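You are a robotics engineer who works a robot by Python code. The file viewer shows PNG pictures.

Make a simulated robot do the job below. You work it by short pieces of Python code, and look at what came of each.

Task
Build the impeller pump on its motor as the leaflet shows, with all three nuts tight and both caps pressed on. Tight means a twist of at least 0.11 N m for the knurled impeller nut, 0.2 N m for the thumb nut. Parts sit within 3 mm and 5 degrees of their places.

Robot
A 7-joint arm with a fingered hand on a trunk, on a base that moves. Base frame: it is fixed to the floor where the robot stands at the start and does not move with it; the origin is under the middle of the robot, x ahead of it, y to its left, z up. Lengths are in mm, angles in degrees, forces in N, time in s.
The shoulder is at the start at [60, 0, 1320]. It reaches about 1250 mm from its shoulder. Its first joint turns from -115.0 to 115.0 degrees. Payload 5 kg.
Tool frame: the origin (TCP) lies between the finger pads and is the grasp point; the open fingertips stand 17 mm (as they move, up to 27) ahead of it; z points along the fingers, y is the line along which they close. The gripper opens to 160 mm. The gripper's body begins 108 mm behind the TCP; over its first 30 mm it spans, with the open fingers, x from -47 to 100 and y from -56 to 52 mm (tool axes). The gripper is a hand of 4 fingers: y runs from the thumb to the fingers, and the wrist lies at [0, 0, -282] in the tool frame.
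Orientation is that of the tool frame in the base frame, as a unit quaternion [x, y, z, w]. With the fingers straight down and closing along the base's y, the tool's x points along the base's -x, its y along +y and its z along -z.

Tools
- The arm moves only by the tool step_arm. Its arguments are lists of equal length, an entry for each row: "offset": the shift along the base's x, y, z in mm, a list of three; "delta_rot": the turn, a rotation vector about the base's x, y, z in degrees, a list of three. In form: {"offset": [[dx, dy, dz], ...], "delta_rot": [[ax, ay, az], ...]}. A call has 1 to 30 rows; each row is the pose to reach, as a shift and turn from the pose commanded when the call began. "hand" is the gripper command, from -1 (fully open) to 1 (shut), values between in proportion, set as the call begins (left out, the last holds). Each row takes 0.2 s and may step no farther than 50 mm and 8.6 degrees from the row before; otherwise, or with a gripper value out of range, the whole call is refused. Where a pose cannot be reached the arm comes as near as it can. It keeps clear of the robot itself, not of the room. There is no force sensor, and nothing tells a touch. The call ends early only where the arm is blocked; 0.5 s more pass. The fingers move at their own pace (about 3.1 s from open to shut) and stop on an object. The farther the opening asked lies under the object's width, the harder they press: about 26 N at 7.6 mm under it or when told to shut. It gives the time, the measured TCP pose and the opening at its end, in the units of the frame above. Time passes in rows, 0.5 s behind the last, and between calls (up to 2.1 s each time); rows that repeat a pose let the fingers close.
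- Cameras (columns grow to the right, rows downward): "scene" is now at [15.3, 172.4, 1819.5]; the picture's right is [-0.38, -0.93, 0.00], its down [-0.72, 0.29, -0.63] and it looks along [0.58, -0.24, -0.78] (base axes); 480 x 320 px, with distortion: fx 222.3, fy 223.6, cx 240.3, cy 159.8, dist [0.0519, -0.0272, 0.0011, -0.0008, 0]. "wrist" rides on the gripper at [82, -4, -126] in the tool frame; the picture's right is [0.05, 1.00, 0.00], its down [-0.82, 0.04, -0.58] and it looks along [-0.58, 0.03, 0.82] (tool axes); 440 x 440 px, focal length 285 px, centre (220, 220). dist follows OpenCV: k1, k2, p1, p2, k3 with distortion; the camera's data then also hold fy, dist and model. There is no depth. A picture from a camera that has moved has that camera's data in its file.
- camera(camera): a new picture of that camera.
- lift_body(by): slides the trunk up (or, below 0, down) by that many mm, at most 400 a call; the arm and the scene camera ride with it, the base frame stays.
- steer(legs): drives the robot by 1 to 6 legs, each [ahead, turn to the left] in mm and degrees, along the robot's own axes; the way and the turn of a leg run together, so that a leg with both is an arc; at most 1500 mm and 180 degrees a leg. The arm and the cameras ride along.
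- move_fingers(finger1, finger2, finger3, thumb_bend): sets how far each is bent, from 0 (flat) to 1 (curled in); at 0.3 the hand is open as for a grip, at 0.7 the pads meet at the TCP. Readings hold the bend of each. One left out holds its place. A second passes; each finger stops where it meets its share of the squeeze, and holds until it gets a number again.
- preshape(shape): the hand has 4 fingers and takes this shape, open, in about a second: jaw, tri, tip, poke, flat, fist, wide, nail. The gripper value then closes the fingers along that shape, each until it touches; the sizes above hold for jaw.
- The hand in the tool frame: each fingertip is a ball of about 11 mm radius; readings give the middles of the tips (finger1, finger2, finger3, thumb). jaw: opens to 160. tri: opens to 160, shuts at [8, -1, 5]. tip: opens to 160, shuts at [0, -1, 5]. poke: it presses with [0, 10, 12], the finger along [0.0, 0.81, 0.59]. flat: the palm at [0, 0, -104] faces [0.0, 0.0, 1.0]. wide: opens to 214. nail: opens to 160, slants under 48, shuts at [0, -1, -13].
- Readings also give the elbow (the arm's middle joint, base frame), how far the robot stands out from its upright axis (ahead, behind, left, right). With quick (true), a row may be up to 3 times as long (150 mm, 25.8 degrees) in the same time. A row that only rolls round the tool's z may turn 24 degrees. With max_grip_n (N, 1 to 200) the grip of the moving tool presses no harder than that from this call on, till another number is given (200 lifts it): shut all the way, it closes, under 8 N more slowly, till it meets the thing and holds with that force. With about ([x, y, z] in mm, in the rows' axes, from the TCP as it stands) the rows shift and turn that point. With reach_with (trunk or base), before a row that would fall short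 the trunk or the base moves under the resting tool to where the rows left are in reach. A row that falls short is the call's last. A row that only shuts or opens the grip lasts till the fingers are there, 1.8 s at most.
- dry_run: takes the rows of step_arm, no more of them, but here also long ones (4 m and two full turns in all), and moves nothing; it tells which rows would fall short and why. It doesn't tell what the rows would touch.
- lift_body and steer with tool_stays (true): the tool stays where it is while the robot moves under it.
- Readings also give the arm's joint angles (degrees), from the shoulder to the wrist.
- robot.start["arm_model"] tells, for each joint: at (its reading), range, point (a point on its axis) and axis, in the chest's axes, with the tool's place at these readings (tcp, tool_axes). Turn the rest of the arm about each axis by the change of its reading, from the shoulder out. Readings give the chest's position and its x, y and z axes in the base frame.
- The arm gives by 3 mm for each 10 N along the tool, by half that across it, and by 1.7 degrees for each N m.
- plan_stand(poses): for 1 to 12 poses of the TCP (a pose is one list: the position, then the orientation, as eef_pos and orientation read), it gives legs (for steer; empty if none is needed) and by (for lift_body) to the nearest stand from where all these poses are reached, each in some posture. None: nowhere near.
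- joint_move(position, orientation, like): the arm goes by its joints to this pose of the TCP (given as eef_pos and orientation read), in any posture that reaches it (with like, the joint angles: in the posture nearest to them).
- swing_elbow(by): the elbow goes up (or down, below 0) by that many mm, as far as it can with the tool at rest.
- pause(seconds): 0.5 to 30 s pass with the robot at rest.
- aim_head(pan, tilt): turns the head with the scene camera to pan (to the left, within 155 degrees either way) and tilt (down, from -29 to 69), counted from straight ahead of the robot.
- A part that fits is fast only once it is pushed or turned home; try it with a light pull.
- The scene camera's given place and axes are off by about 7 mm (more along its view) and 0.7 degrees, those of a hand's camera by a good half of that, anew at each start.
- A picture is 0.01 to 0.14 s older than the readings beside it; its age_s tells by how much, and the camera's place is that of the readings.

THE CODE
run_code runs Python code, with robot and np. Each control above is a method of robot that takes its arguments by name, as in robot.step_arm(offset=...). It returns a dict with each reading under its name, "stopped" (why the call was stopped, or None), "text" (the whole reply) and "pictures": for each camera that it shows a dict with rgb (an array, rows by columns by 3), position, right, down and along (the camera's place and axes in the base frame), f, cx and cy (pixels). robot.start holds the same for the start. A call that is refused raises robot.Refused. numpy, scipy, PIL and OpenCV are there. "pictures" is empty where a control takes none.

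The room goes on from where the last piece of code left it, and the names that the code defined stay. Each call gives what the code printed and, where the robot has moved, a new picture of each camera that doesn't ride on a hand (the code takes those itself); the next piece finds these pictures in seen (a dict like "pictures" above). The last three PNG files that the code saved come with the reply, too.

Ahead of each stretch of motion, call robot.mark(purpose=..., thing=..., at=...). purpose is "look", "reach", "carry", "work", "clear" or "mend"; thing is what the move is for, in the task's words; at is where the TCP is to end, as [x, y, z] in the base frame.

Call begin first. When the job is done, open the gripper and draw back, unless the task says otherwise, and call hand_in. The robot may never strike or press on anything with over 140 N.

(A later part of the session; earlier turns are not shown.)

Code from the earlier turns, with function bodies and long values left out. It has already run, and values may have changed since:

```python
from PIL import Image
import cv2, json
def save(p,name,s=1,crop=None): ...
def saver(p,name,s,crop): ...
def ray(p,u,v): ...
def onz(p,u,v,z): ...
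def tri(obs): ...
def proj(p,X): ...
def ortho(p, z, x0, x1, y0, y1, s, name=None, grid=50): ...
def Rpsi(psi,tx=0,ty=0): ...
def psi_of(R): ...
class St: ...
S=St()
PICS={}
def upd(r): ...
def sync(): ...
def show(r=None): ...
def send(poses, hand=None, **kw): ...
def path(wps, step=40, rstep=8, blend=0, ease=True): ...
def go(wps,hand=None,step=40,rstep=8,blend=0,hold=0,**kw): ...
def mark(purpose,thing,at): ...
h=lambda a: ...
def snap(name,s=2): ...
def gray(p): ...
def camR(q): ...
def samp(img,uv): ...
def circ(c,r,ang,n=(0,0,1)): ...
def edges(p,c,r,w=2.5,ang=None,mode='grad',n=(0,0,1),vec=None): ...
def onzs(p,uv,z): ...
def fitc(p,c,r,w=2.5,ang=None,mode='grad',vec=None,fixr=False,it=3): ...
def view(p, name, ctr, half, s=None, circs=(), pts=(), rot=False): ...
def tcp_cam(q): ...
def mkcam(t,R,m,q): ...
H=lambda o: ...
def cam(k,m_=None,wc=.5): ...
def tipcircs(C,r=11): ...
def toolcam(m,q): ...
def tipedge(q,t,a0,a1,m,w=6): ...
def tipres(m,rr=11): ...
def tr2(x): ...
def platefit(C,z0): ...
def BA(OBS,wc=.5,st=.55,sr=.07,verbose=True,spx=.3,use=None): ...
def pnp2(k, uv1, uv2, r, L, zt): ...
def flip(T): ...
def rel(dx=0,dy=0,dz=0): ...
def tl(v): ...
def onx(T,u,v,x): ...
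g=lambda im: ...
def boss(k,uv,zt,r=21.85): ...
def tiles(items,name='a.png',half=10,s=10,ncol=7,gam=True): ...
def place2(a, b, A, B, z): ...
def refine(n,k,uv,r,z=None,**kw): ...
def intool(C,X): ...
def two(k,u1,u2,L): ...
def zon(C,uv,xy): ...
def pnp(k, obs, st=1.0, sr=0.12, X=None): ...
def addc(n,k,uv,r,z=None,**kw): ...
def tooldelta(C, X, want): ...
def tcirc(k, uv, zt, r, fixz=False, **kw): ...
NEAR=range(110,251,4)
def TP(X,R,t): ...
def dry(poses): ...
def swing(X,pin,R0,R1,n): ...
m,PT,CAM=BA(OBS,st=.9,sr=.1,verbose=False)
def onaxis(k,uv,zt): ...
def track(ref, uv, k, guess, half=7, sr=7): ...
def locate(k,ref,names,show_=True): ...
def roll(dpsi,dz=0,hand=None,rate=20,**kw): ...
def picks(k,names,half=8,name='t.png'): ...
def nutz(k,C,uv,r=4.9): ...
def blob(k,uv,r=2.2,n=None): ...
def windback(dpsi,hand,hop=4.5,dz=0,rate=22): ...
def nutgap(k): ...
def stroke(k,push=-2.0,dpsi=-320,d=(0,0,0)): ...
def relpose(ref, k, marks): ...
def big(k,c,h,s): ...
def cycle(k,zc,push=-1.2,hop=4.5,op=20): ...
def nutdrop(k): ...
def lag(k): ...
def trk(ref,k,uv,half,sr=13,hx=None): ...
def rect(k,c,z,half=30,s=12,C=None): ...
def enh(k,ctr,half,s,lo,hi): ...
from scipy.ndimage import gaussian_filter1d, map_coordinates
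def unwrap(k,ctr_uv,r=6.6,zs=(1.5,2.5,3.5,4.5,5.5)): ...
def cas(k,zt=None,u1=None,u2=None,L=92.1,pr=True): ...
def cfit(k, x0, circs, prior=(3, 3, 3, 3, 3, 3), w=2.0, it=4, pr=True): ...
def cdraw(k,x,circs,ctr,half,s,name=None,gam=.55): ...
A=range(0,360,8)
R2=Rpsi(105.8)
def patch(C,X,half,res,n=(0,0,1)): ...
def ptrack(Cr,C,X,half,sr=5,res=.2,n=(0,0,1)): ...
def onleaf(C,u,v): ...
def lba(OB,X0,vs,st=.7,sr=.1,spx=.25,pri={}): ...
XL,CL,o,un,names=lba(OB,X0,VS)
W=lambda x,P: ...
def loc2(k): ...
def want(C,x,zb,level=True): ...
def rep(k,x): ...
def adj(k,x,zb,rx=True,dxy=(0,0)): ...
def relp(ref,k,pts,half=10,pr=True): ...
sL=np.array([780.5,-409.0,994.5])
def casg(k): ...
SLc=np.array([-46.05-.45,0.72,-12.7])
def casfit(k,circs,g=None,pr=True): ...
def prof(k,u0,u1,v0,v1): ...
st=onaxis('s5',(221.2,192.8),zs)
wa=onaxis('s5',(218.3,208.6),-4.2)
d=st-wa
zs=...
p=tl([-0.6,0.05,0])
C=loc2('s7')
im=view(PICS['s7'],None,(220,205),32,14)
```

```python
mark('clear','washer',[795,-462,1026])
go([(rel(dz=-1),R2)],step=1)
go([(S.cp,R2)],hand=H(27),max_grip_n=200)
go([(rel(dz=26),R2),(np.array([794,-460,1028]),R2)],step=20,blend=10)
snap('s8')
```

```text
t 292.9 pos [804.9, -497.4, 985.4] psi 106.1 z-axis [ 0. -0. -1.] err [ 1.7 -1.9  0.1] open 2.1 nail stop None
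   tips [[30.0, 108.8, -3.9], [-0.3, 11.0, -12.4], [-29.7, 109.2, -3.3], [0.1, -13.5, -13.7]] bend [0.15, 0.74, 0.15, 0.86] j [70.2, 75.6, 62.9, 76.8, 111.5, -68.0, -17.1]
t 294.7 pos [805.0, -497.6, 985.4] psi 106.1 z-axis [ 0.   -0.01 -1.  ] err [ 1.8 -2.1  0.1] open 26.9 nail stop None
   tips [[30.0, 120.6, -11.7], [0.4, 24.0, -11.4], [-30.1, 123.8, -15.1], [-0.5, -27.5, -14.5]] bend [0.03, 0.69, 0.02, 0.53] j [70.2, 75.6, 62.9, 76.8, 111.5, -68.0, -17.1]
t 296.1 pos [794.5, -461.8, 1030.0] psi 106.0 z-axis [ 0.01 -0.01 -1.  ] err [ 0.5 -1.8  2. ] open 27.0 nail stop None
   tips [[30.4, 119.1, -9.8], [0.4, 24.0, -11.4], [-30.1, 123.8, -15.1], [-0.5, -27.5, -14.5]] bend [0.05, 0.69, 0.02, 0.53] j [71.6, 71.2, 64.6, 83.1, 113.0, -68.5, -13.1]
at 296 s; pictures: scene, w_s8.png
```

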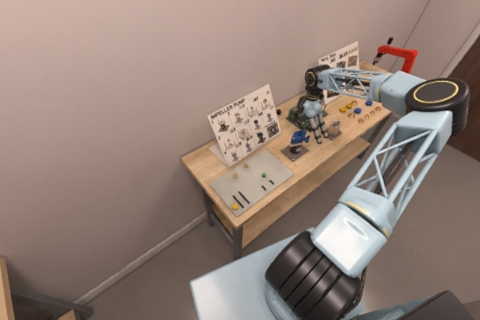

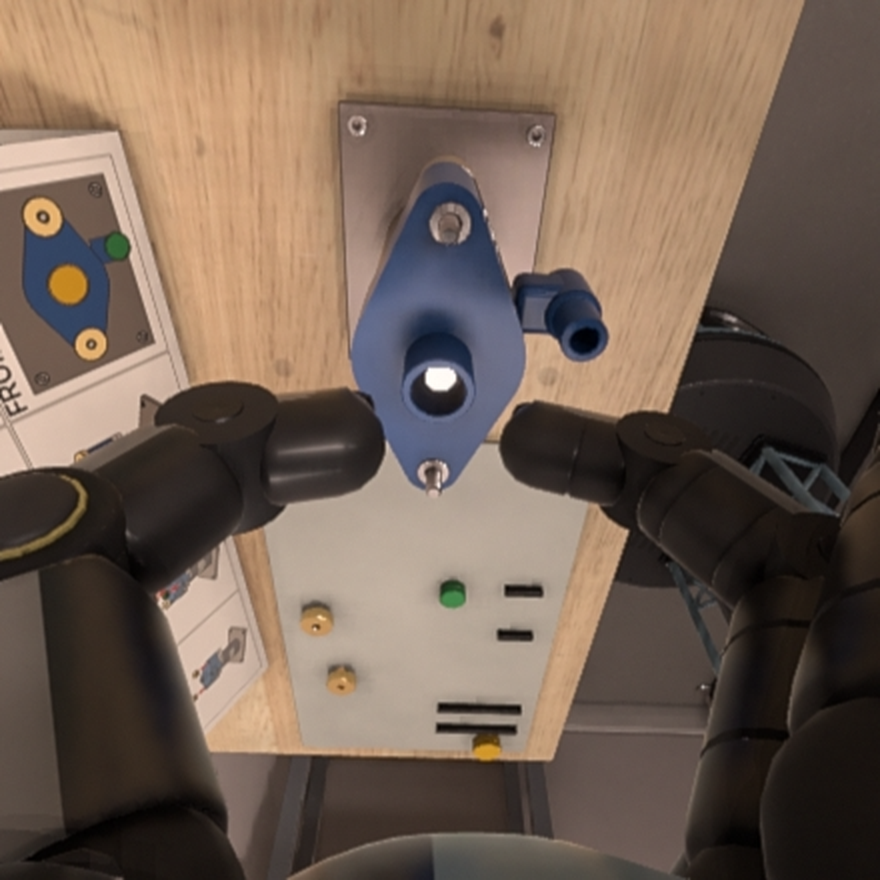

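```python
ims=[]
for k,X in [('r0',[790.5,-149,863]),('r6',[790.5,-149,863]),('o1',[790.5,-149,863]),('r1',[753,-73,863]),('o1',[753,-73,863])]:
    C=cam(k); u=proj(C,X)[0]; d=(np.array(X)-C['position'])@C['along']; hf=int(20*285/d); s=max(1,int(round(220/hf)))
    im=view(PICS[k],None,u,hf,s); im=cv2.resize((255*(im/255.)**.8).astype(np.uint8),(440,440)); cv2.putText(im,k,(380,430),0,.7,(0,0,255),2); ims.append(im)
ims.append(cv2.resize(view(PICS['r0'],None,(130,50),50,4),(440,440)))
Image.fromarray(np.vstack([np.hstack(ims[:3]),np.hstack(ims[3:])])).save('a.png')
```

```text
at 296 s; pictures: a.png
```

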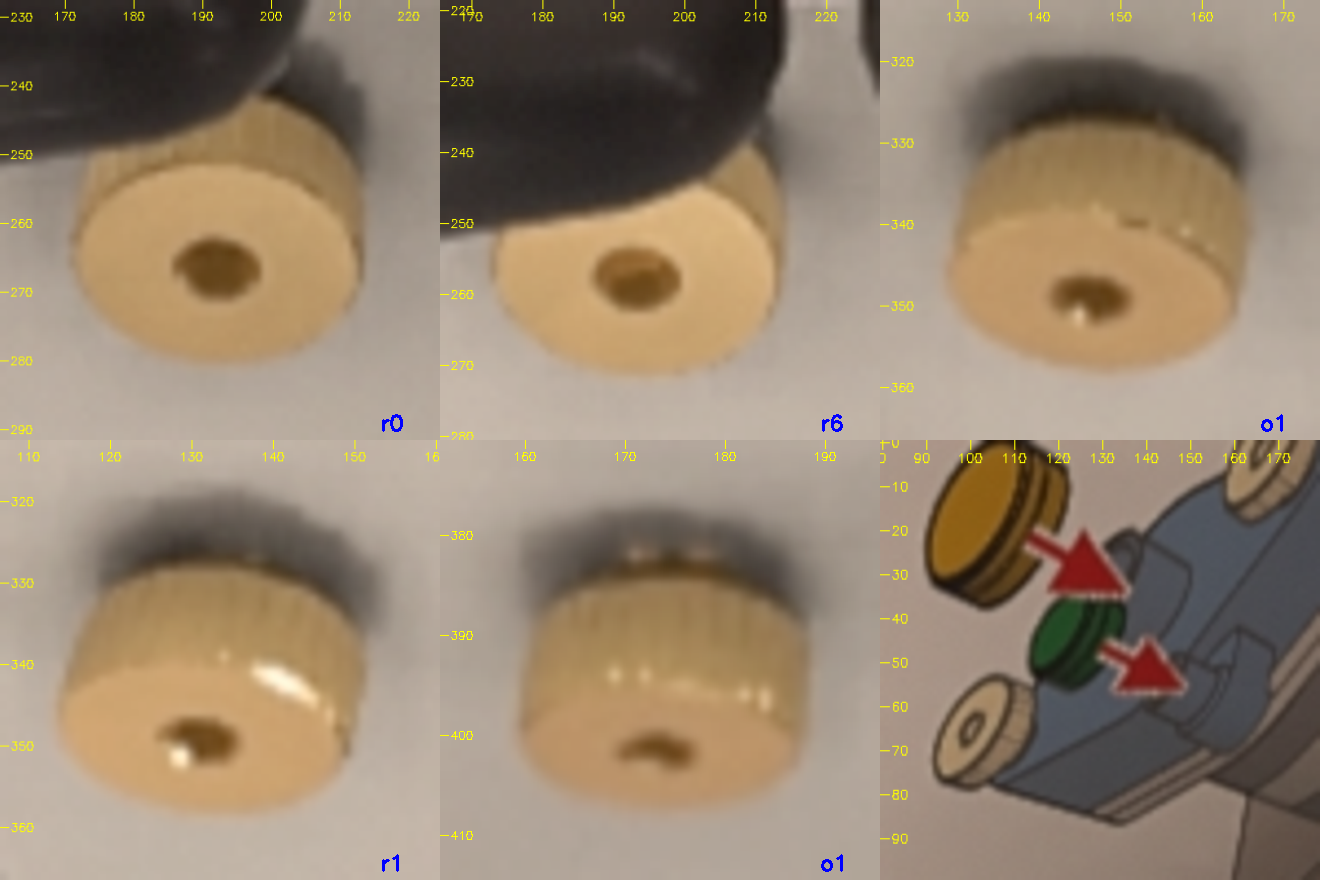

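```python
NA,e=tri([(cam('r0'),192.2,266.7),(cam('r6'),193.3,258),(cam('o1'),146.2,349.2),(cam('o0'),149,328.7),(cam('s8'),158.3,313)]); print(NA,e)
NB,e=tri([(cam('r1'),131,349.5),(cam('o1'),173,401.7),(cam('r0'),133,335.5),(cam('s8'),170.5,342.5)]); print(NB,e)
for k in ['r0','r1','r4','r6','o0','o1','k0','k3','p0','p1']:
    C=cam(k)
    for nm,X in [('A',NA),('B',NB)]:
        u=proj(C,X)[0]
        if u.min()<8 or u.max()>432: continue
        try:
            c,r,e,_=fitc(C,X,3.2,w=2.5); c2,r2,e2,_=fitc(C,c,12.3,w=2); print(k,nm,np.round(u),np.round(c,1),round(r,2),round(e,2),np.round(c2,1),round(r2,2),round(e2,2))
        except Exception as ex: print(k,nm,ex)
C=cam('o1'); print('knurl bottom',[np.round(intool(C,[0,0,0])*0+proj(C,circ([*NA[:2],z],12.3,np.radians([-75])))[0],1) for z in (869,863,862,861,860,859)])
```

```text
[ 790.67 -147.91  869.85] [1.3, 0.8, 0.4, 0.8, 1.8]
[753.61 -73.63 870.74] [0.5, 0.5, 0.7, 0.7]
r0 A [190. 268.] [ 791.1 -149.4  869.8] 3.68 0.09 [ 791.1 -149.5  869.8] 12.05 0.09
r0 B [132. 336.] [754.1 -74.6 870.7] 3.23 0.15 [754.8 -75.  870.7] 12.53 0.21
r1 A [193. 282.] [ 790.7 -148.8  869.8] 3.65 0.07 [ 790.7 -148.8  869.8] 12.1 0.08
r1 B [132. 350.] [754.1 -73.4 870.7] 3.41 0.15 [754.3 -74.  870.7] 12.54 0.22
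r4 A [191. 283.] [ 791.3 -147.   869.8] 3.73 0.06 [ 791.4 -147.   869.8] 12.06 0.08
r4 B [130. 351.] [754.3 -71.9 870.7] 3.42 0.12 [754.2 -71.8 870.7] 11.93 0.15
r6 A [195. 258.] [ 791.3 -147.3  869.8] 3.75 0.07 [ 791.3 -147.3  869.8] 12.07 0.1
r6 B [137. 326.] [753.9 -72.8 870.7] 3.01 0.18 [754.2 -72.3 870.7] 12.08 0.26
o0 A [148. 329.] [ 790.7 -149.   869.8] 3.42 0.07 [ 790.7 -148.9  869.8] 11.99 0.18
o0 B [173. 383.] [753.4 -74.9 870.7] 3.37 0.15 [753.5 -76.4 870.7] 12.59 0.24
o1 A [146. 350.] [ 790.7 -148.9  869.8] 3.45 0.08 [ 790.7 -149.   869.8] 12.01 0.21
o1 B [173. 402.] [753.5 -74.9 870.7] 3.27 0.14 [753.5 -75.1 870.7] 11.82 0.18
k0 A [143. 226.] [ 789.7 -148.3  869.8] 1.79 0.18 [ 790.  -147.8  869.8] 12.31 0.56
k0 B [173. 306.] [752.9 -72.6 870.7] 3.35 0.11 [753.3 -72.7 870.7] 12.17 0.32
k3 A [139. 236.] [ 791.1 -149.8  869.8] 3.83 0.36 [ 790.4 -151.1  869.8] 11.56 0.3
k3 B [170. 318.] [753.3 -74.4 870.7] 3.38 0.11 [753.5 -74.9 870.7] 12.22 0.24
Traceback (most recent call last):
  File "code197", line 11, in <module>
    C=cam('o1'); print('knurl bottom',[np.round(intool(C,[0,0,0])*0+proj(C,circ([*NA[:2],z],12.3,np.radians([-75])))[0],1) for z in (869,863,862,861,860,859)])
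                                                ~~~~~~~~~~~~~~~~~~~^~~~~~~~~~~~~~~~~~~~~~~~~~~~~~~~~~~~~~~~~~~~~~~~~~~~
ValueError: operands could not be broadcast together with shapes (3,) (2,)
at 296 s; pictures: none, as the robot has not moved
```

```python
NA=np.array([790.8,-148.4,870.]); NB=np.array([753.7,-73.7,870.2]); R5=Rpsi(159)
mark('reach','thumb nut',[NA[0],NA[1],862])
go([(np.array([783,-365,1026]),Rpsi(116)),(np.array([787,-160,912]),R5),(np.array([NA[0]-1.6,NA[1]+2.2,893]),R5),(np.array([NA[0]-1.6,NA[1]+2.2,877]),R5)],blend=14,step=28); S.psi=159
snap('t0'); C=cam('t0'); zt=C['tcp'][2]-870; print(C['tcp'])
u=tuple(proj(C,NA)[0]); print(tcirc('t0',u,zt,3.65,fixz=True),tcirc('t0',u,zt,12.05,fixz=True,ang=NEAR))
im=view(PICS['t0'],None,(220,200),40,11); Image.fromarray((255*(im/255.)**.8).astype(np.uint8)).save('a.png')
```

```text
t 299.6 pos [791.3, -146.3, 878.7] psi 158.9 z-axis [-0.  0. -1.] err [ 2.1 -0.1  1.7] open 27.0 nail stop None
   tips [[30.4, 119.1, -9.8], [0.4, 24.0, -11.4], [-30.1, 123.8, -15.1], [-0.5, -27.5, -14.5]] bend [0.05, 0.69, 0.02, 0.53] j [56.2, 78.8, 60.5, 104.2, 94.7, -58.9, -25.3]
[ 791.46 -146.77  878.65]
(array([0.03, 0.1 , 8.65]), np.float64(3.6), 0.06, array([221.13, 198.06])) (array([0.19, 0.13, 8.65]), np.float64(12.23), 0.07, array([221.19, 197.82]))
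at 300 s; pictures: scene, w_t0.png, a.png
```

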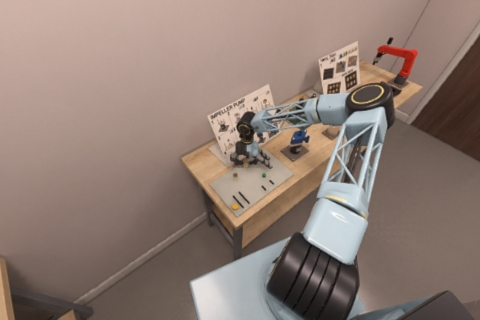

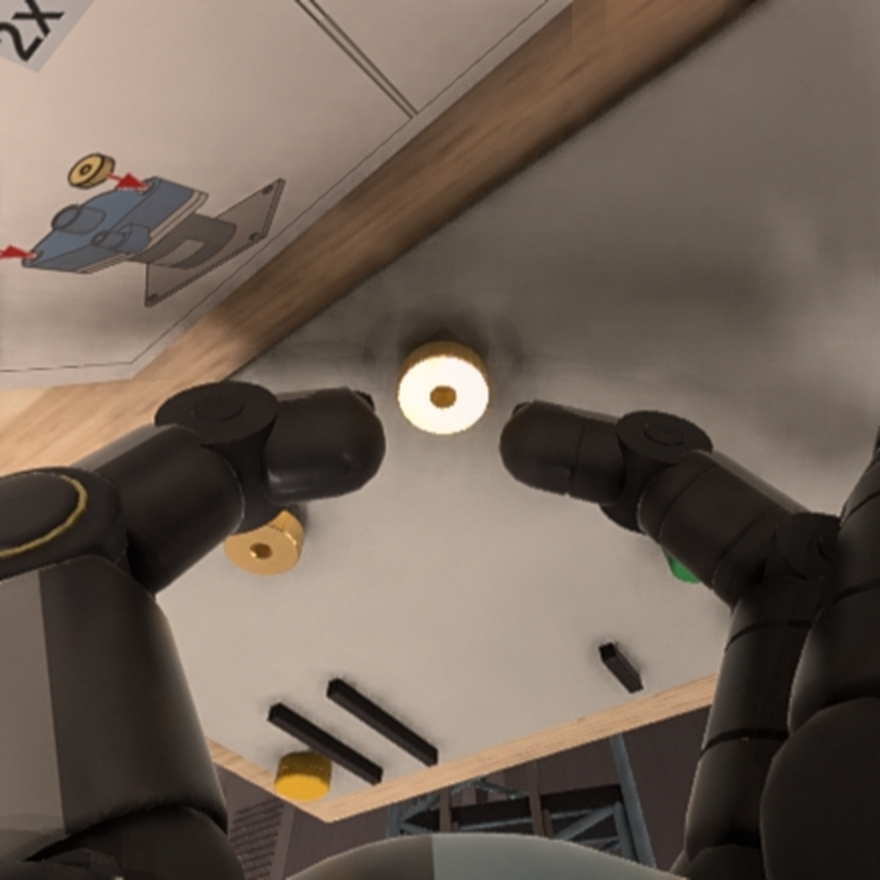

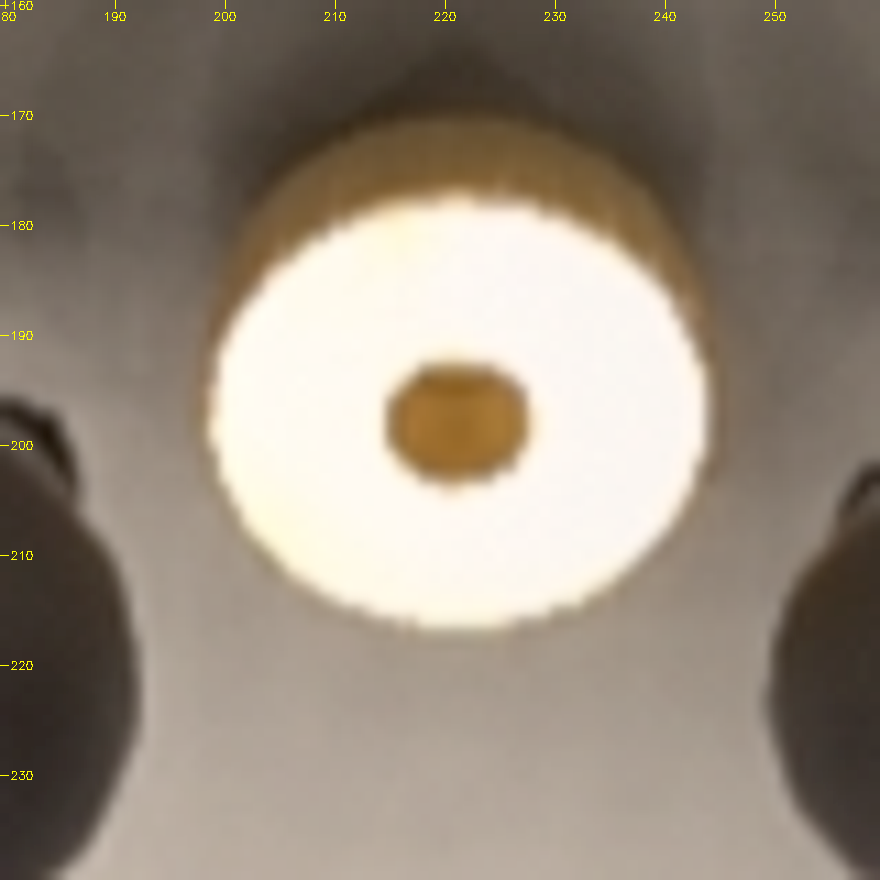

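```python
p=tl([0.1,0.5,0])
go([(np.array([p[0],p[1],868]),R5),(np.array([p[0],p[1],862.6]),R5)],step=9)
snap('t1',0); C=cam('t1'); zt=C['tcp'][2]-870; print(C['tcp'],tcirc('t1',tuple(proj(toolcam(m,PICS['t1']),[0,0,zt])[0]),zt,3.6,fixz=True))
go([(S.cp,R5)],hand=1,max_grip_n=13,hold=1)
snap('t2',0)
mark('carry','thumb nut',[sL[0],sL[1],997])
go([(rel(dz=20),R5)],step=7)
snap('t3',0)
im=np.hstack([view(PICS[k],None,(220,210),36,7) for k in ('t1','t2','t3')]); Image.fromarray((255*(im/255.)**.8).astype(np.uint8)).save('a.png')
```

```text
t 300.3 pos [790.9, -146.2, 864.7] psi 158.9 z-axis [-0.  0. -1.] err [1.8 0.5 2.1] open 27.0 nail stop None
   tips [[30.4, 119.1, -9.8], [0.4, 24.0, -11.4], [-30.1, 123.8, -15.1], [-0.5, -27.5, -14.5]] bend [0.05, 0.69, 0.02, 0.53] j [56.1, 80.4, 59.9, 103.6, 93.2, -58.7, -24.9]
[ 791.27 -146.45  863.8 ] (array([ 0.84, -0.59, -6.2 ]), np.float64(3.71), 0.05, array([220.  , 211.95]))
t 301.8 pos [790.0, -147.8, 864.7] psi 158.9 z-axis [-0.  0. -1.] err [ 0.9 -1.1  2.1] open 17.0 nail stop None
   tips [[30.0, 114.8, -6.0], [-0.2, 18.3, -12.0], [-30.2, 115.6, -6.4], [-0.2, -22.8, -14.7]] bend [0.11, 0.72, 0.09, 0.55] j [56.2, 80.3, 60.0, 103.7, 93.2, -58.7, -24.9]
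t 303.1 pos [790.0, -146.8, 883.5] psi 158.9 z-axis [-0.  0. -1.] err [ 0.9 -0.1  0.9] open 14.5 nail stop None
   tips [[30.8, 102.2, 1.1], [0.1, 18.2, -10.5], [-29.5, 101.5, 1.3], [0.5, -21.5, -13.3]] bend [0.21, 0.71, 0.21, 0.56] j [56.7, 78.9, 60.9, 104.5, 94.5, -59.3, -25.2]
at 303 s; pictures: scene, a.png
```

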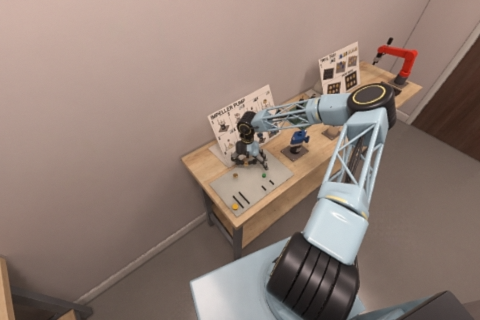

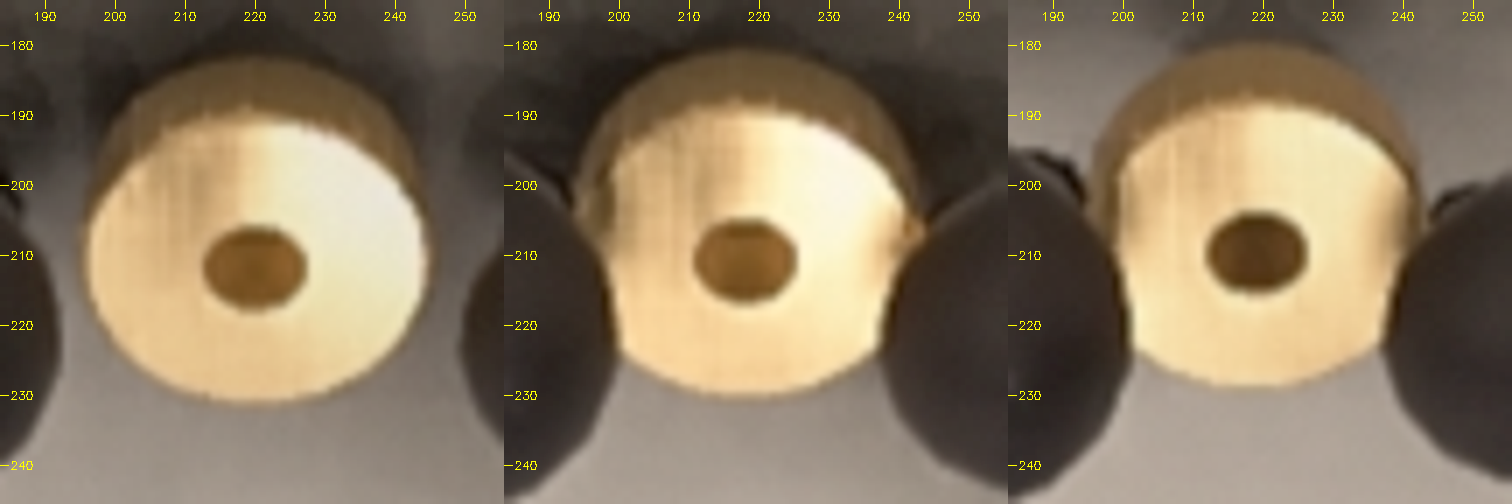

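```python
NC=[((0,0,0),3.7,A),((0,0,0),12.1,range(-55,56,5)),((0,0,0),12.15,range(140,221,5)),((0,0,8.7),12.3,range(-50,51,5))]
T=toolcam(m,PICS['t1'])
for c,r,an in NC: print(tcirc('t1',tuple(proj(T,np.array([.84,-.59,-6.2])+c)[0]),-6.2+c[2],r,fixz=True,ang=an))
xn1=cfit('t1',[.84,-.59,-6.2,0,0,0],NC,prior=(1,1,.3,2,2,.01)); xn=cfit('t3',[.84,-1.1,-4,0,0,0],NC,prior=(1,1,1,2,2,.01))
Image.fromarray(np.hstack([cdraw('t1',xn1,NC,(220,208),32,10,gam=.9),cdraw('t3',xn,NC,(220,208),32,10,gam=.9)])).save('a.png')
```

```text
(array([ 0.83, -0.59, -6.2 ]), np.float64(3.71), 0.05, array([220.  , 211.97]))
(array([ 1.29, -0.51, -6.2 ]), np.float64(12.42), 0.07, array([220.21, 211.22]))
(array([-12.  ,  -0.91,  -6.2 ]), np.float64(17.4), 0.09, array([218.1 , 232.07]))
(array([14.69,  0.23,  2.5 ]), np.float64(17.69), 0.2, array([223.07, 179.3 ]))
t1 pose [ 1.1  -0.59 -6.58  0.26  1.06  0.  ] sd [0.21 0.02 0.31 0.27 0.34 0.01] dr [ 0.02  0.09 -0.    0.03] res 0.10
t3 pose [ 1.23 -1.06 -4.82  2.18  0.56  0.  ] sd [0.24 0.02 0.36 0.3  0.42 0.01] dr [-0.04  0.07 -0.07  0.02] res 0.11
at 303 s; pictures: a.png
```

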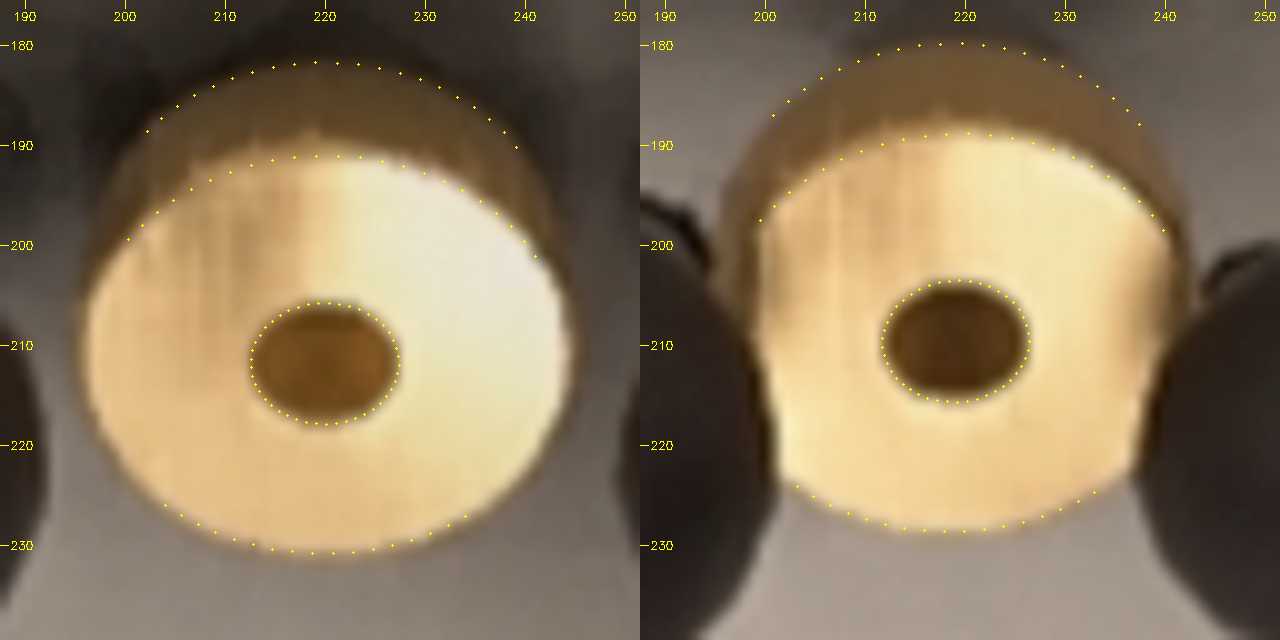

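```python
nb=np.array([0.9,-1.5,9.2]); tgt=np.array([779.7,-409.3,0])-R5.apply(nb)*[1,1,0]-[1.3,-1.0,0]
go([(np.array([786,-175,930]),R5),(np.array([780,-345,1025]),R5),(np.array([tgt[0],tgt[1],1025]),R5),(np.array([tgt[0],tgt[1],1007]),R5)],blend=14,step=28)
snap('t4'); xn=cfit('t4',xn,NC,prior=(1,1,1,2,2,.01))
```

```text
t 306.1 pos [778.5, -409.9, 1008.2] psi 159.0 z-axis [ 0.  0. -1.] err [ 1.5 -0.5  1.2] open 7.5 nail stop None
   tips [[29.7, 93.5, 5.4], [-0.1, 18.2, -7.5], [-29.9, 95.0, 3.9], [0.7, -20.2, -11.4]] bend [0.27, 0.71, 0.27, 0.58] j [73.7, 73.7, 68.2, 91.1, 107.3, -68.8, -58.0]
t4 pose [ 1.59  0.08 -2.19  6.29  1.3  -0.  ] sd [0.24 0.03 0.38 0.66 0.48 0.01] dr [-0.1  -0.05  0.04 -0.01] res 0.14
at 306 s; pictures: scene, w_t4.png
```

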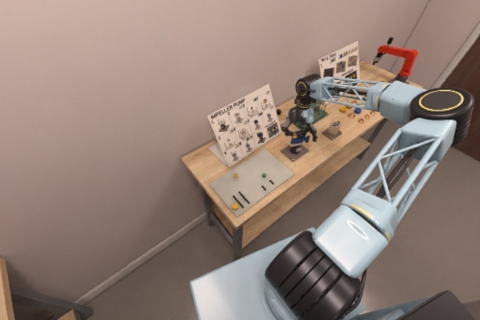

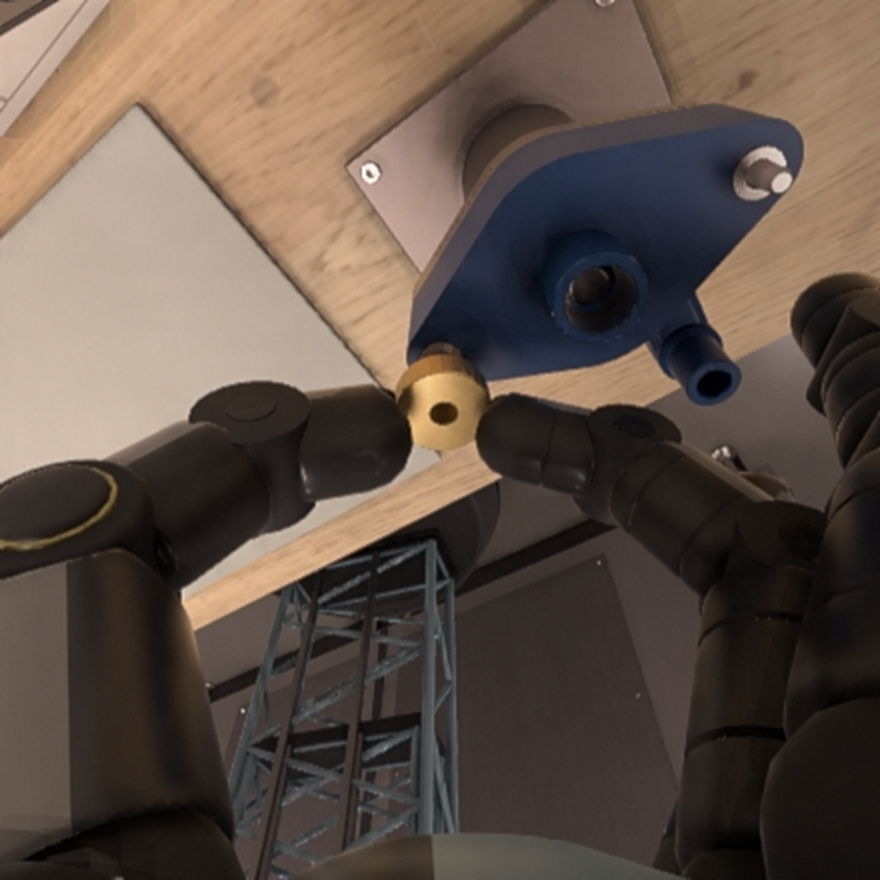

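```python
CW=[((0,0,-20),8.5,A),((0,0,-20),11.55,A),((15.97,44.33,-12),4.62,A),((16.1,43.93,-12),7.33,A),((0,0,0),29.43,list(range(72,109,3))+list(range(-108,-71,3))),((46.05,0,0),10.5,range(-60,61,6))]
xr=casfit('t4',CW); st=W(xr,SLc); print('stud',np.round(st,2),'nut bottom',np.round(W(xn,[0,0,13.7]),2))
Image.fromarray(np.hstack([cdraw('t4',xr,CW+[(SLc*[1,1,0]+[0,0,-1.6],6,A),(SLc*[-1,1,1]+[-.9,0,0],1.92,A)],(305,130),105,4),cdraw('t4',xn,NC,(220,200),35,12,gam=.7)])).save('a.png')
```

```text
t4 pose [30.76 36.52 26.17 -0.24 -0.   53.22] sd [0.04 0.05 0.11 0.07 0.07 0.03] dr [ 0.15 -0.14 -0.02  0.01 -0.05  0.02] res 0.27
stud [ 2.37 -0.34 13.55] nut bottom [ 1.9  -1.42 11.43]
at 306 s; pictures: a.png
```

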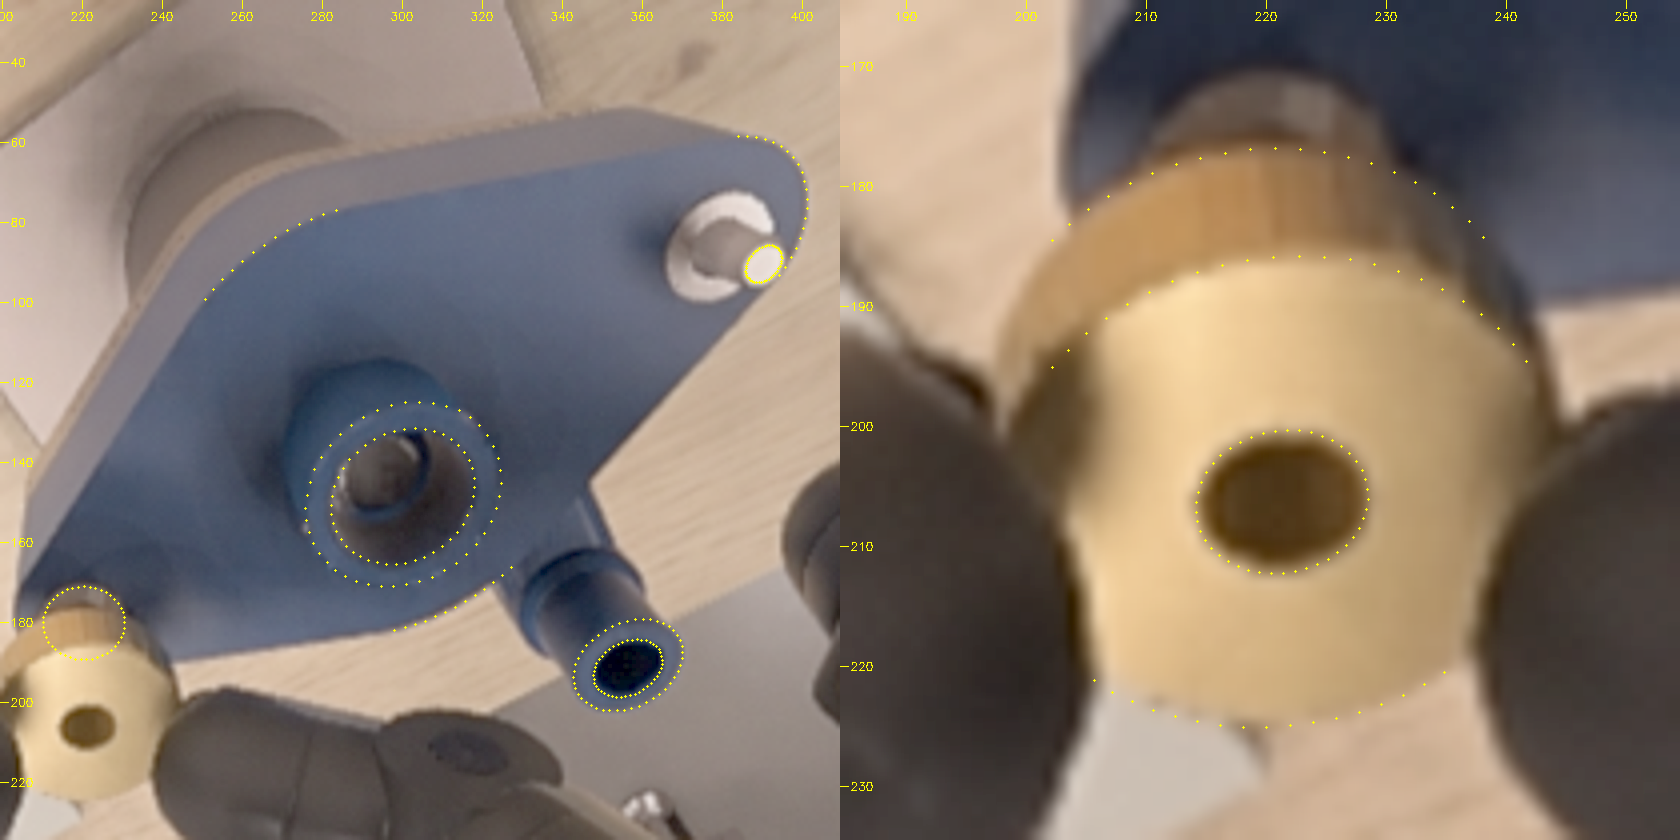

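```python
p=tl([0.45,0.9,0])
go([(np.array([p[0],p[1],1005.8]),R5),(np.array([p[0],p[1],999.0]),R5)],step=1.8)
snap('t5',0); xn=cfit('t5',xn,NC,prior=(1,1,1.5,4,3,.01)); xr=casfit('t5',CW); st=W(xr,SLc); print('stud',np.round(st,2),'nut bottom',np.round(W(xn,[0,0,13.7]),2))
cdraw('t5',xn,NC,(220,200),35,12,'a.png',gam=.7);
```

```text
t 307.4 pos [778.8, -410.8, 1000.1] psi 159.0 z-axis [ 0.  0. -1.] err [ 1.7 -0.4  1.1] open 6.3 nail stop None
   tips [[29.7, 93.5, 5.4], [0.1, 16.7, -8.9], [-29.9, 95.0, 3.9], [0.8, -20.9, -10.8]] bend [0.27, 0.71, 0.27, 0.58] j [73.5, 74.0, 67.8, 90.9, 106.9, -68.4, -58.0]
t5 pose [ 2.13 -1.67 -2.02  0.52  1.03 -0.  ] sd [0.23 0.02 0.37 0.32 0.44 0.01] dr [-0.13  0.1  -0.06  0.01] res 0.15
t5 pose [29.59 35.64 19.77 -0.46 -0.03 53.01] sd [0.04 0.04 0.09 0.05 0.05 0.03] dr [ 0.06 -0.05 -0.07 -0.01 -0.01  0.03] res 0.18
stud [ 1.08 -1.15  7.2 ] nut bottom [ 2.37 -1.79 11.68]
at 307 s; pictures: scene, a.png
```

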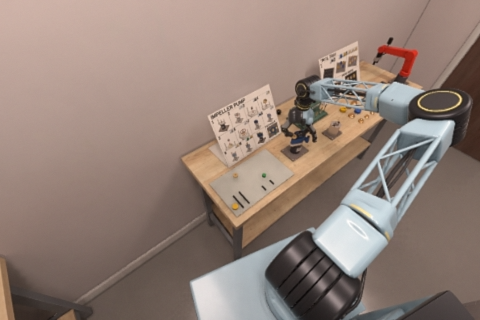

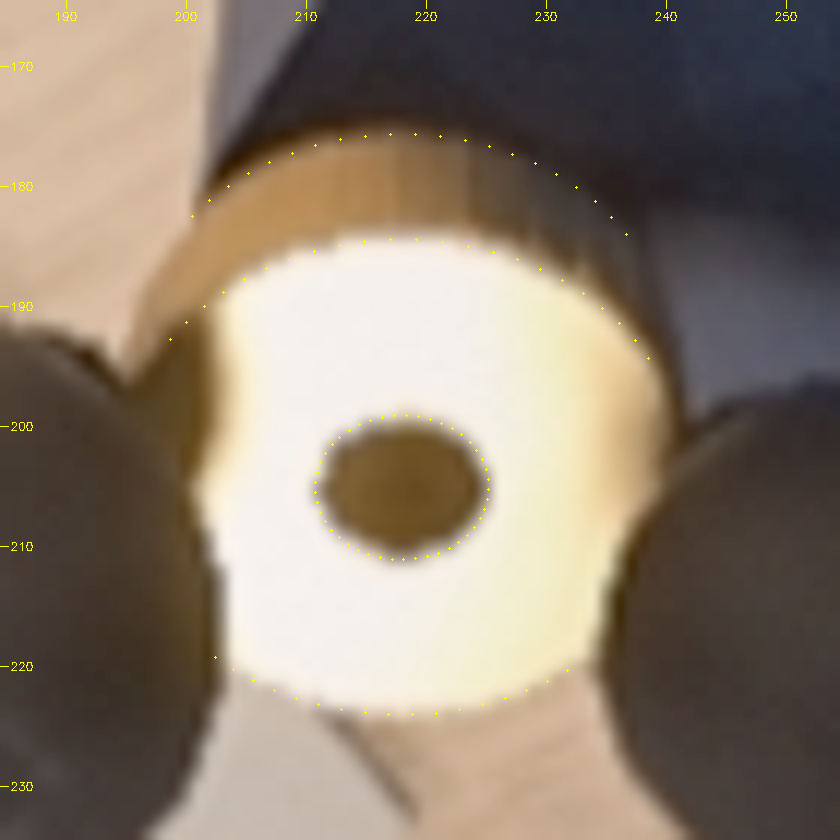

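```python
def arc(AX,ps0,ps1,z0,z1,c0,c1=None,rate=21):
    c1=c0 if c1 is None else c1
    n=int(np.ceil(abs(ps1-ps0)/rate)); w=np.ones(n+1); w[0]=.6; w[-1]=.4; ts=np.cumsum(w)/w.sum(); out=[]
    for t in ts:
        R=Rpsi(ps0+(ps1-ps0)*t); c=np.array(c0)*(1-t)+np.array(c1)*t; p=np.array([AX[0],AX[1],0])-R.apply([c[0],c[1],0]); p[2]=z0+(z1-z0)*t; out.append((p,R))
    return out
AX=tl([1.5,-1.4,0])[:2]; print(AX)
mark('work','thumb nut',[sL[0],sL[1],998])
send(arc(AX,159,53,S.cp[2],S.cp[2]-2,(1.5,-1.4))); S.psi=53; show()
snap('t6'); xn=cfit('t6',xn,NC,prior=(1,1,1.5,4,3,.01)); xr=casfit('t6',CW); st=W(xr,SLc); print('stud',np.round(st,2),'nut bottom',np.round(W(xn,[0,0,13.7]),2))
```

```text
[ 779.02 -409.61]
t 309.2 pos [781.2, -406.6, 1001.4] psi 53.2 z-axis [ 0. -0. -1.] err [2.4 1.  4.4] open 7.4 nail stop None
   tips [[29.7, 93.5, 5.4], [0.1, 16.7, -8.9], [-29.9, 95.0, 3.9], [0.8, -20.9, -10.8]] bend [0.27, 0.71, 0.27, 0.58] j [68.8, 66.6, 57.0, 90.8, 116.9, -59.8, 44.5]
t6 pose [ 3.45 -1.3  -4.77 -0.63 -4.35 -0.  ] sd [0.41 0.02 0.65 0.47 0.76 0.01] dr [-0.19  0.11 -0.38  0.04] res 0.16
t6 pose [ 29.09 -38.63  18.91   0.43  -0.2  -52.46] sd [0.03 0.03 0.06 0.05 0.07 0.03] dr [-0.02 -0.1   0.01  0.01 -0.07 -0.15] res 0.27
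stud [ 1.4  -1.26  6.23] nut bottom [ 2.41 -1.15  8.89]
at 309 s; pictures: scene, w_t6.png
```

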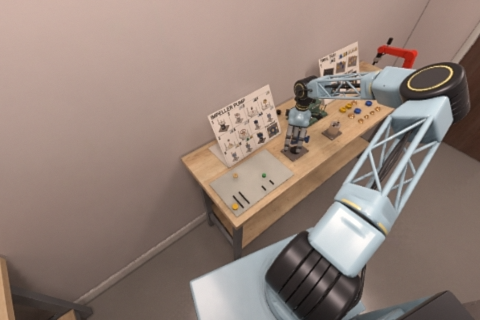

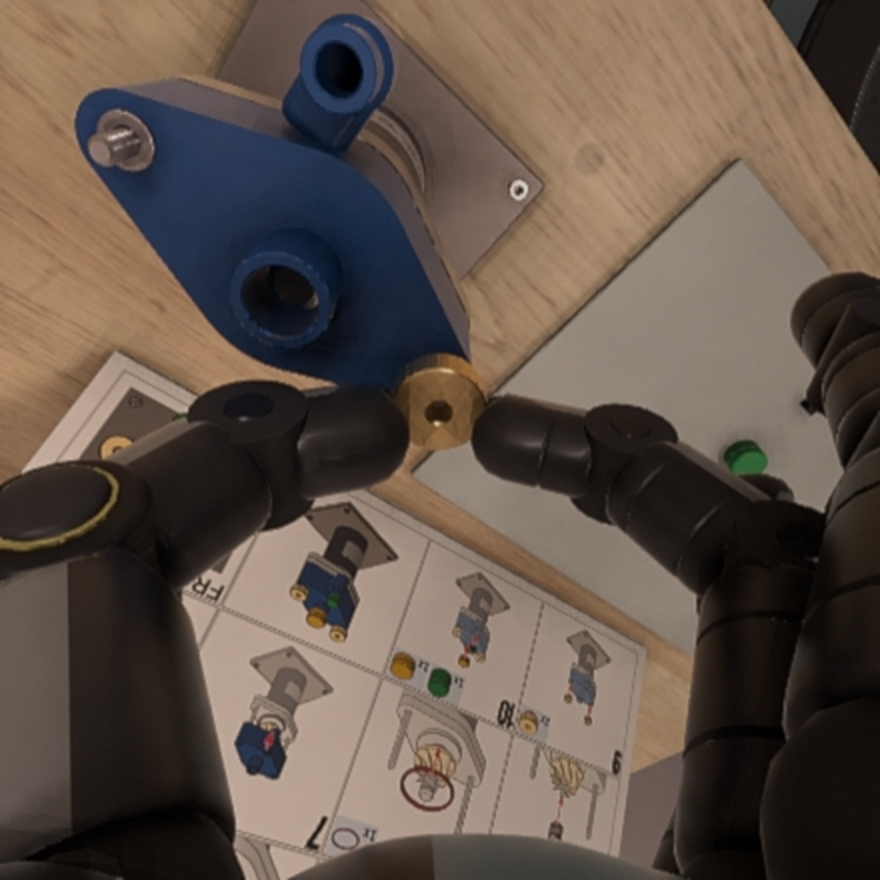

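```python
def nutz(k,Sc,circs=None,pr=True):
    xr=casfit(k,circs or CW,pr=False); st=W(xr,Sc); T=toolcam(m,PICS[k]); best=None
    img=np.asarray(PICS[k]['rgb']).astype(float); G=np.sqrt(sum((cv2.Sobel(cv2.GaussianBlur(img,(0,0),.8),-1,*d)**2).sum(2) for d in[(1,0),(0,1)]))
    an=np.radians(np.arange(0,360,10))
    for h in np.arange(1,14,.25):
        for dy in (-.8,-.4,0,.4,.8):
            u=proj(T,st+[0,dy,-h]+np.stack([3.65*np.cos(an),3.65*np.sin(an),0*an],1)); v=np.sqrt(map_coordinates(G,[u[:,1],u[:,0]],order=1)).mean()
            if best is None or v>best[0]: best=(v,h,dy)
    c,r,e,uv=tcirc(k,tuple(proj(T,st+[0,best[2],-best[1]])[0]),st[2]-best[1],3.65,fixz=True)
    P=onx(T,*uv,st[0]); h=st[2]-P[2]
    if pr: print(k,'stud in tool',np.round(st,2),'nut top %.2f above stud, tool z %.2f, dy %.2f, r %.2f'%(h,P[2],P[1]-st[1],r))
    return h,st,P
nutz('t5',SLc); nutz('t6',SLc)
c0=(1.5,-1.4); c1=(0.3,-0.9)
send([(S.cp,S.cR)]+arc(AX,53,159,S.cp[2],995.0,c0,c1),hand=H(24),max_grip_n=200); S.psi=159; show()
snap('t7'); nutz('t7',SLc)
```

```text
t5 stud in tool [ 1.08 -1.15  7.2 ] nut top 7.62 above stud, tool z -0.42, dy -0.43, r 3.59
t6 stud in tool [ 1.4  -1.26  6.23] nut top 7.79 above stud, tool z -1.56, dy 0.08, r 3.63
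t 312.1 pos [780.4, -412.3, 996.8] psi 159.4 z-axis [-0.  0. -1.] err [ 2.  -2.   1.8] open 24.9 nail stop None
   tips [[29.7, 124.6, -14.8], [-0.1, 22.7, -12.5], [-30.1, 124.0, -14.3], [-0.5, -24.4, -13.2]] bend [0.01, 0.69, 0.02, 0.55] j [73.3, 74.7, 67.6, 90.4, 106.5, -68.3, -58.4]
t7 stud in tool [-0.61 -2.42  2.16] nut top 7.58 above stud, tool z -5.42, dy -0.57, r 3.60
at 312 s; pictures: scene, w_t7.png
```

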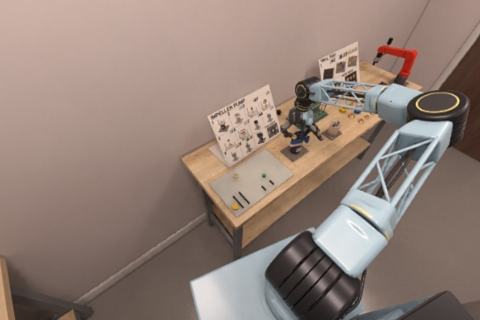

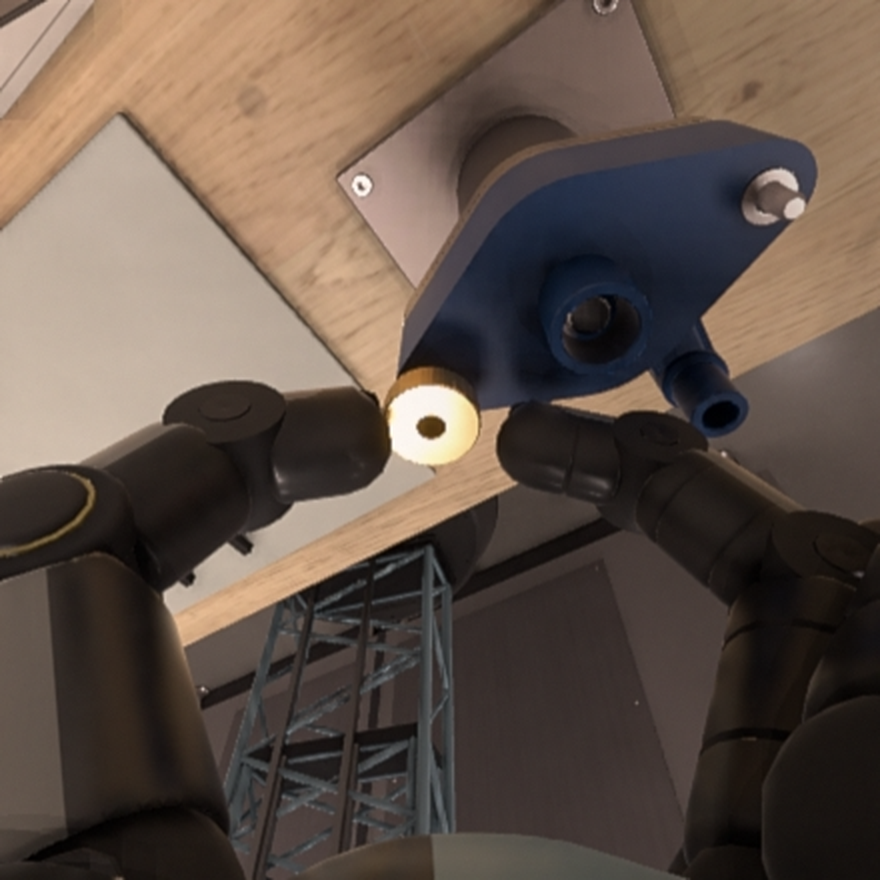

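```python
def arc2(A0,A1,ps0,ps1,z0,z1,c=(0.3,-0.9),rate=21.5):
    n=int(np.ceil(abs(ps1-ps0)/rate)); w=np.ones(n+1); w[0]=.6; w[-1]=.4; ts=np.cumsum(w)/w.sum(); out=[]
    for t in ts:
        R=Rpsi(ps0+(ps1-ps0)*t); a=np.array(A0)*(1-t)+np.array(A1)*t; p=np.array([a[0],a[1],0])-R.apply([c[0],c[1],0]); p[2]=z0+(z1-z0)*t; out.append((p,R))
    return out
def at(A_,ps,z,c=(0.3,-0.9)):
    R=Rpsi(ps); p=np.array([A_[0],A_[1],0])-R.apply([c[0],c[1],0]); p[2]=z; return (p,R)
A0=AX+[-.2,1.7]; A1=AX+[-.3,-.3]; z=994.3
q=at(A0,159,z)
send([q,q]+arc2(A0,A1,159,53,z,z-.6),hand=H(12),max_grip_n=14); show()
snap('t8',0); nutz('t8',SLc)
send([(S.cp,S.cR)]+arc2(A1,A0,53,159,z-.6,z-.3),hand=H(27),max_grip_n=200); show()
snap('t9',0); nutz('t9',SLc)
im=np.hstack([view(PICS[k],None,(220,210),36,7) for k in ('t7','t8','t9')]); Image.fromarray((255*(im/255.)**.8).astype(np.uint8)).save('a.png')
```

```text
t 314.3 pos [779.4, -408.3, 995.2] psi 52.8 z-axis [ 0. -0. -1.] err [1.2 0.8 1.5] open 16.7 nail stop None
   tips [[30.5, 101.9, 0.7], [0.2, 18.3, -11.7], [-29.5, 102.9, 1.9], [-0.2, -21.7, -14.0]] bend [0.21, 0.71, 0.21, 0.56] j [69.0, 67.0, 57.0, 90.9, 116.2, -59.3, 45.0]
t8 stud in tool [ 0.25 -0.91  1.6 ] nut top 7.27 above stud, tool z -5.67, dy 0.42, r 3.60
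t 317.1 pos [779.1, -411.1, 994.2] psi 159.5 z-axis [ 0.  0. -1.] err [ 0.9 -2.5  0.2] open 28.7 nail stop None
   tips [[29.3, 124.6, -15.7], [-0.6, 24.0, -11.6], [-29.6, 123.7, -15.3], [-0.2, -26.9, -13.6]] bend [0.01, 0.68, 0.02, 0.53] j [73.4, 74.5, 67.5, 90.9, 106.3, -68.1, -58.2]
t9 stud in tool [ 0.37 -1.04  0.79] nut top 6.70 above stud, tool z -5.91, dy -0.45, r 3.62
at 317 s; pictures: scene, a.png
```

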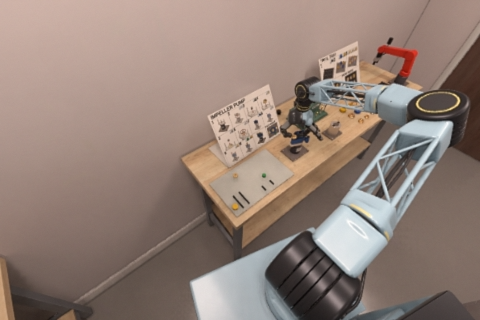

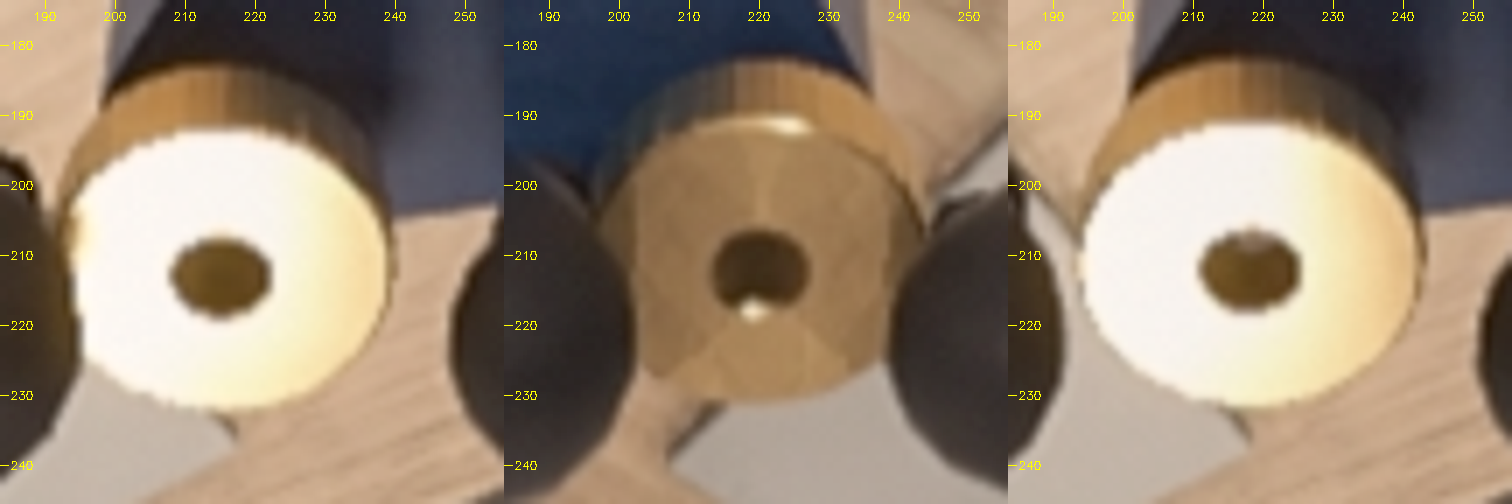

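```python
LOG=[]
def cyc(n,Sc,tag,circs=None,dzs=.3,grip=14,hand=12,zmin=0):
    global z
    for i in range(n):
        q=(S.cp.copy(),S.cR); z=S.cp[2]; z1=max(z-dzs,zmin)
        send([q]+arc2(A0,A1,159,53,z,z1),hand=H(hand),max_grip_n=grip); e=np.round(S.p-S.cp,1); o=S.r['opening']; lg=psi_of(S.R)-53
        k=tag+'%dg'%len(LOG); snap(k,0); h1,st1,P1=nutz(k,Sc,circs,False)
        send([(S.cp,S.cR)]+arc2(A1,A0,53,159,z1,z1),hand=H(27),max_grip_n=200)
        k=tag+'%d'%len(LOG); snap(k,0); h,st,P=nutz(k,Sc,circs,False); LOG.append((k,h1,h))
        print(k,'t %.0f'%S.r['t'],'| end: err',e,'open',o,'lag %.2f'%lg,'stud',np.round(st1,1),'h %.2f'%h1,'| back: stud',np.round(st,1),'h %.2f nut z %.1f'%(h,P[2]))
        if np.abs(st[:2]-[.3,-.9]).max()>1.6 or np.abs(st1[:2]-[.3,-.9]).max()>2: print('off'); break
    S.psi=159
cyc(4,SLc,'u')
im=np.hstack([view(PICS[k],None,(220,210),36,5) for k,_,_ in LOG[-4:]]); Image.fromarray((255*(im/255.)**.8).astype(np.uint8)).save('a.png')
```

```text
u0 t 322 | end: err [ 0.2 -0.6  2.8] open 16.3 lag -0.13 stud [-1.1 -1.1  1.6] h 7.47 | back: stud [0.1 0.2 0.7] h 6.65 nut z -6.0
u1 t 328 | end: err [ 0.8 -1.1  3. ] open 16.6 lag -0.54 stud [-1.1 -1.1  1.1] h 7.00 | back: stud [ 0.7 -0.6 -0.4] h 6.63 nut z -7.0
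u2 t 333 | end: err [-0.5 -1.1  1.8] open 17.9 lag -0.54 stud [-1.5 -0.6  0.4] h 6.69 | back: stud [ 0.   0.4 -0.2] h 6.14 nut z -6.4
u3 t 338 | end: err [ 1.1 -0.3  1.5] open 16.4 lag -0.54 stud [-0.4 -1.   0.6] h 6.42 | back: stud [ 0.3 -0.3 -0.3] h 5.78 nut z -6.1
at 338 s; pictures: scene, a.png
```

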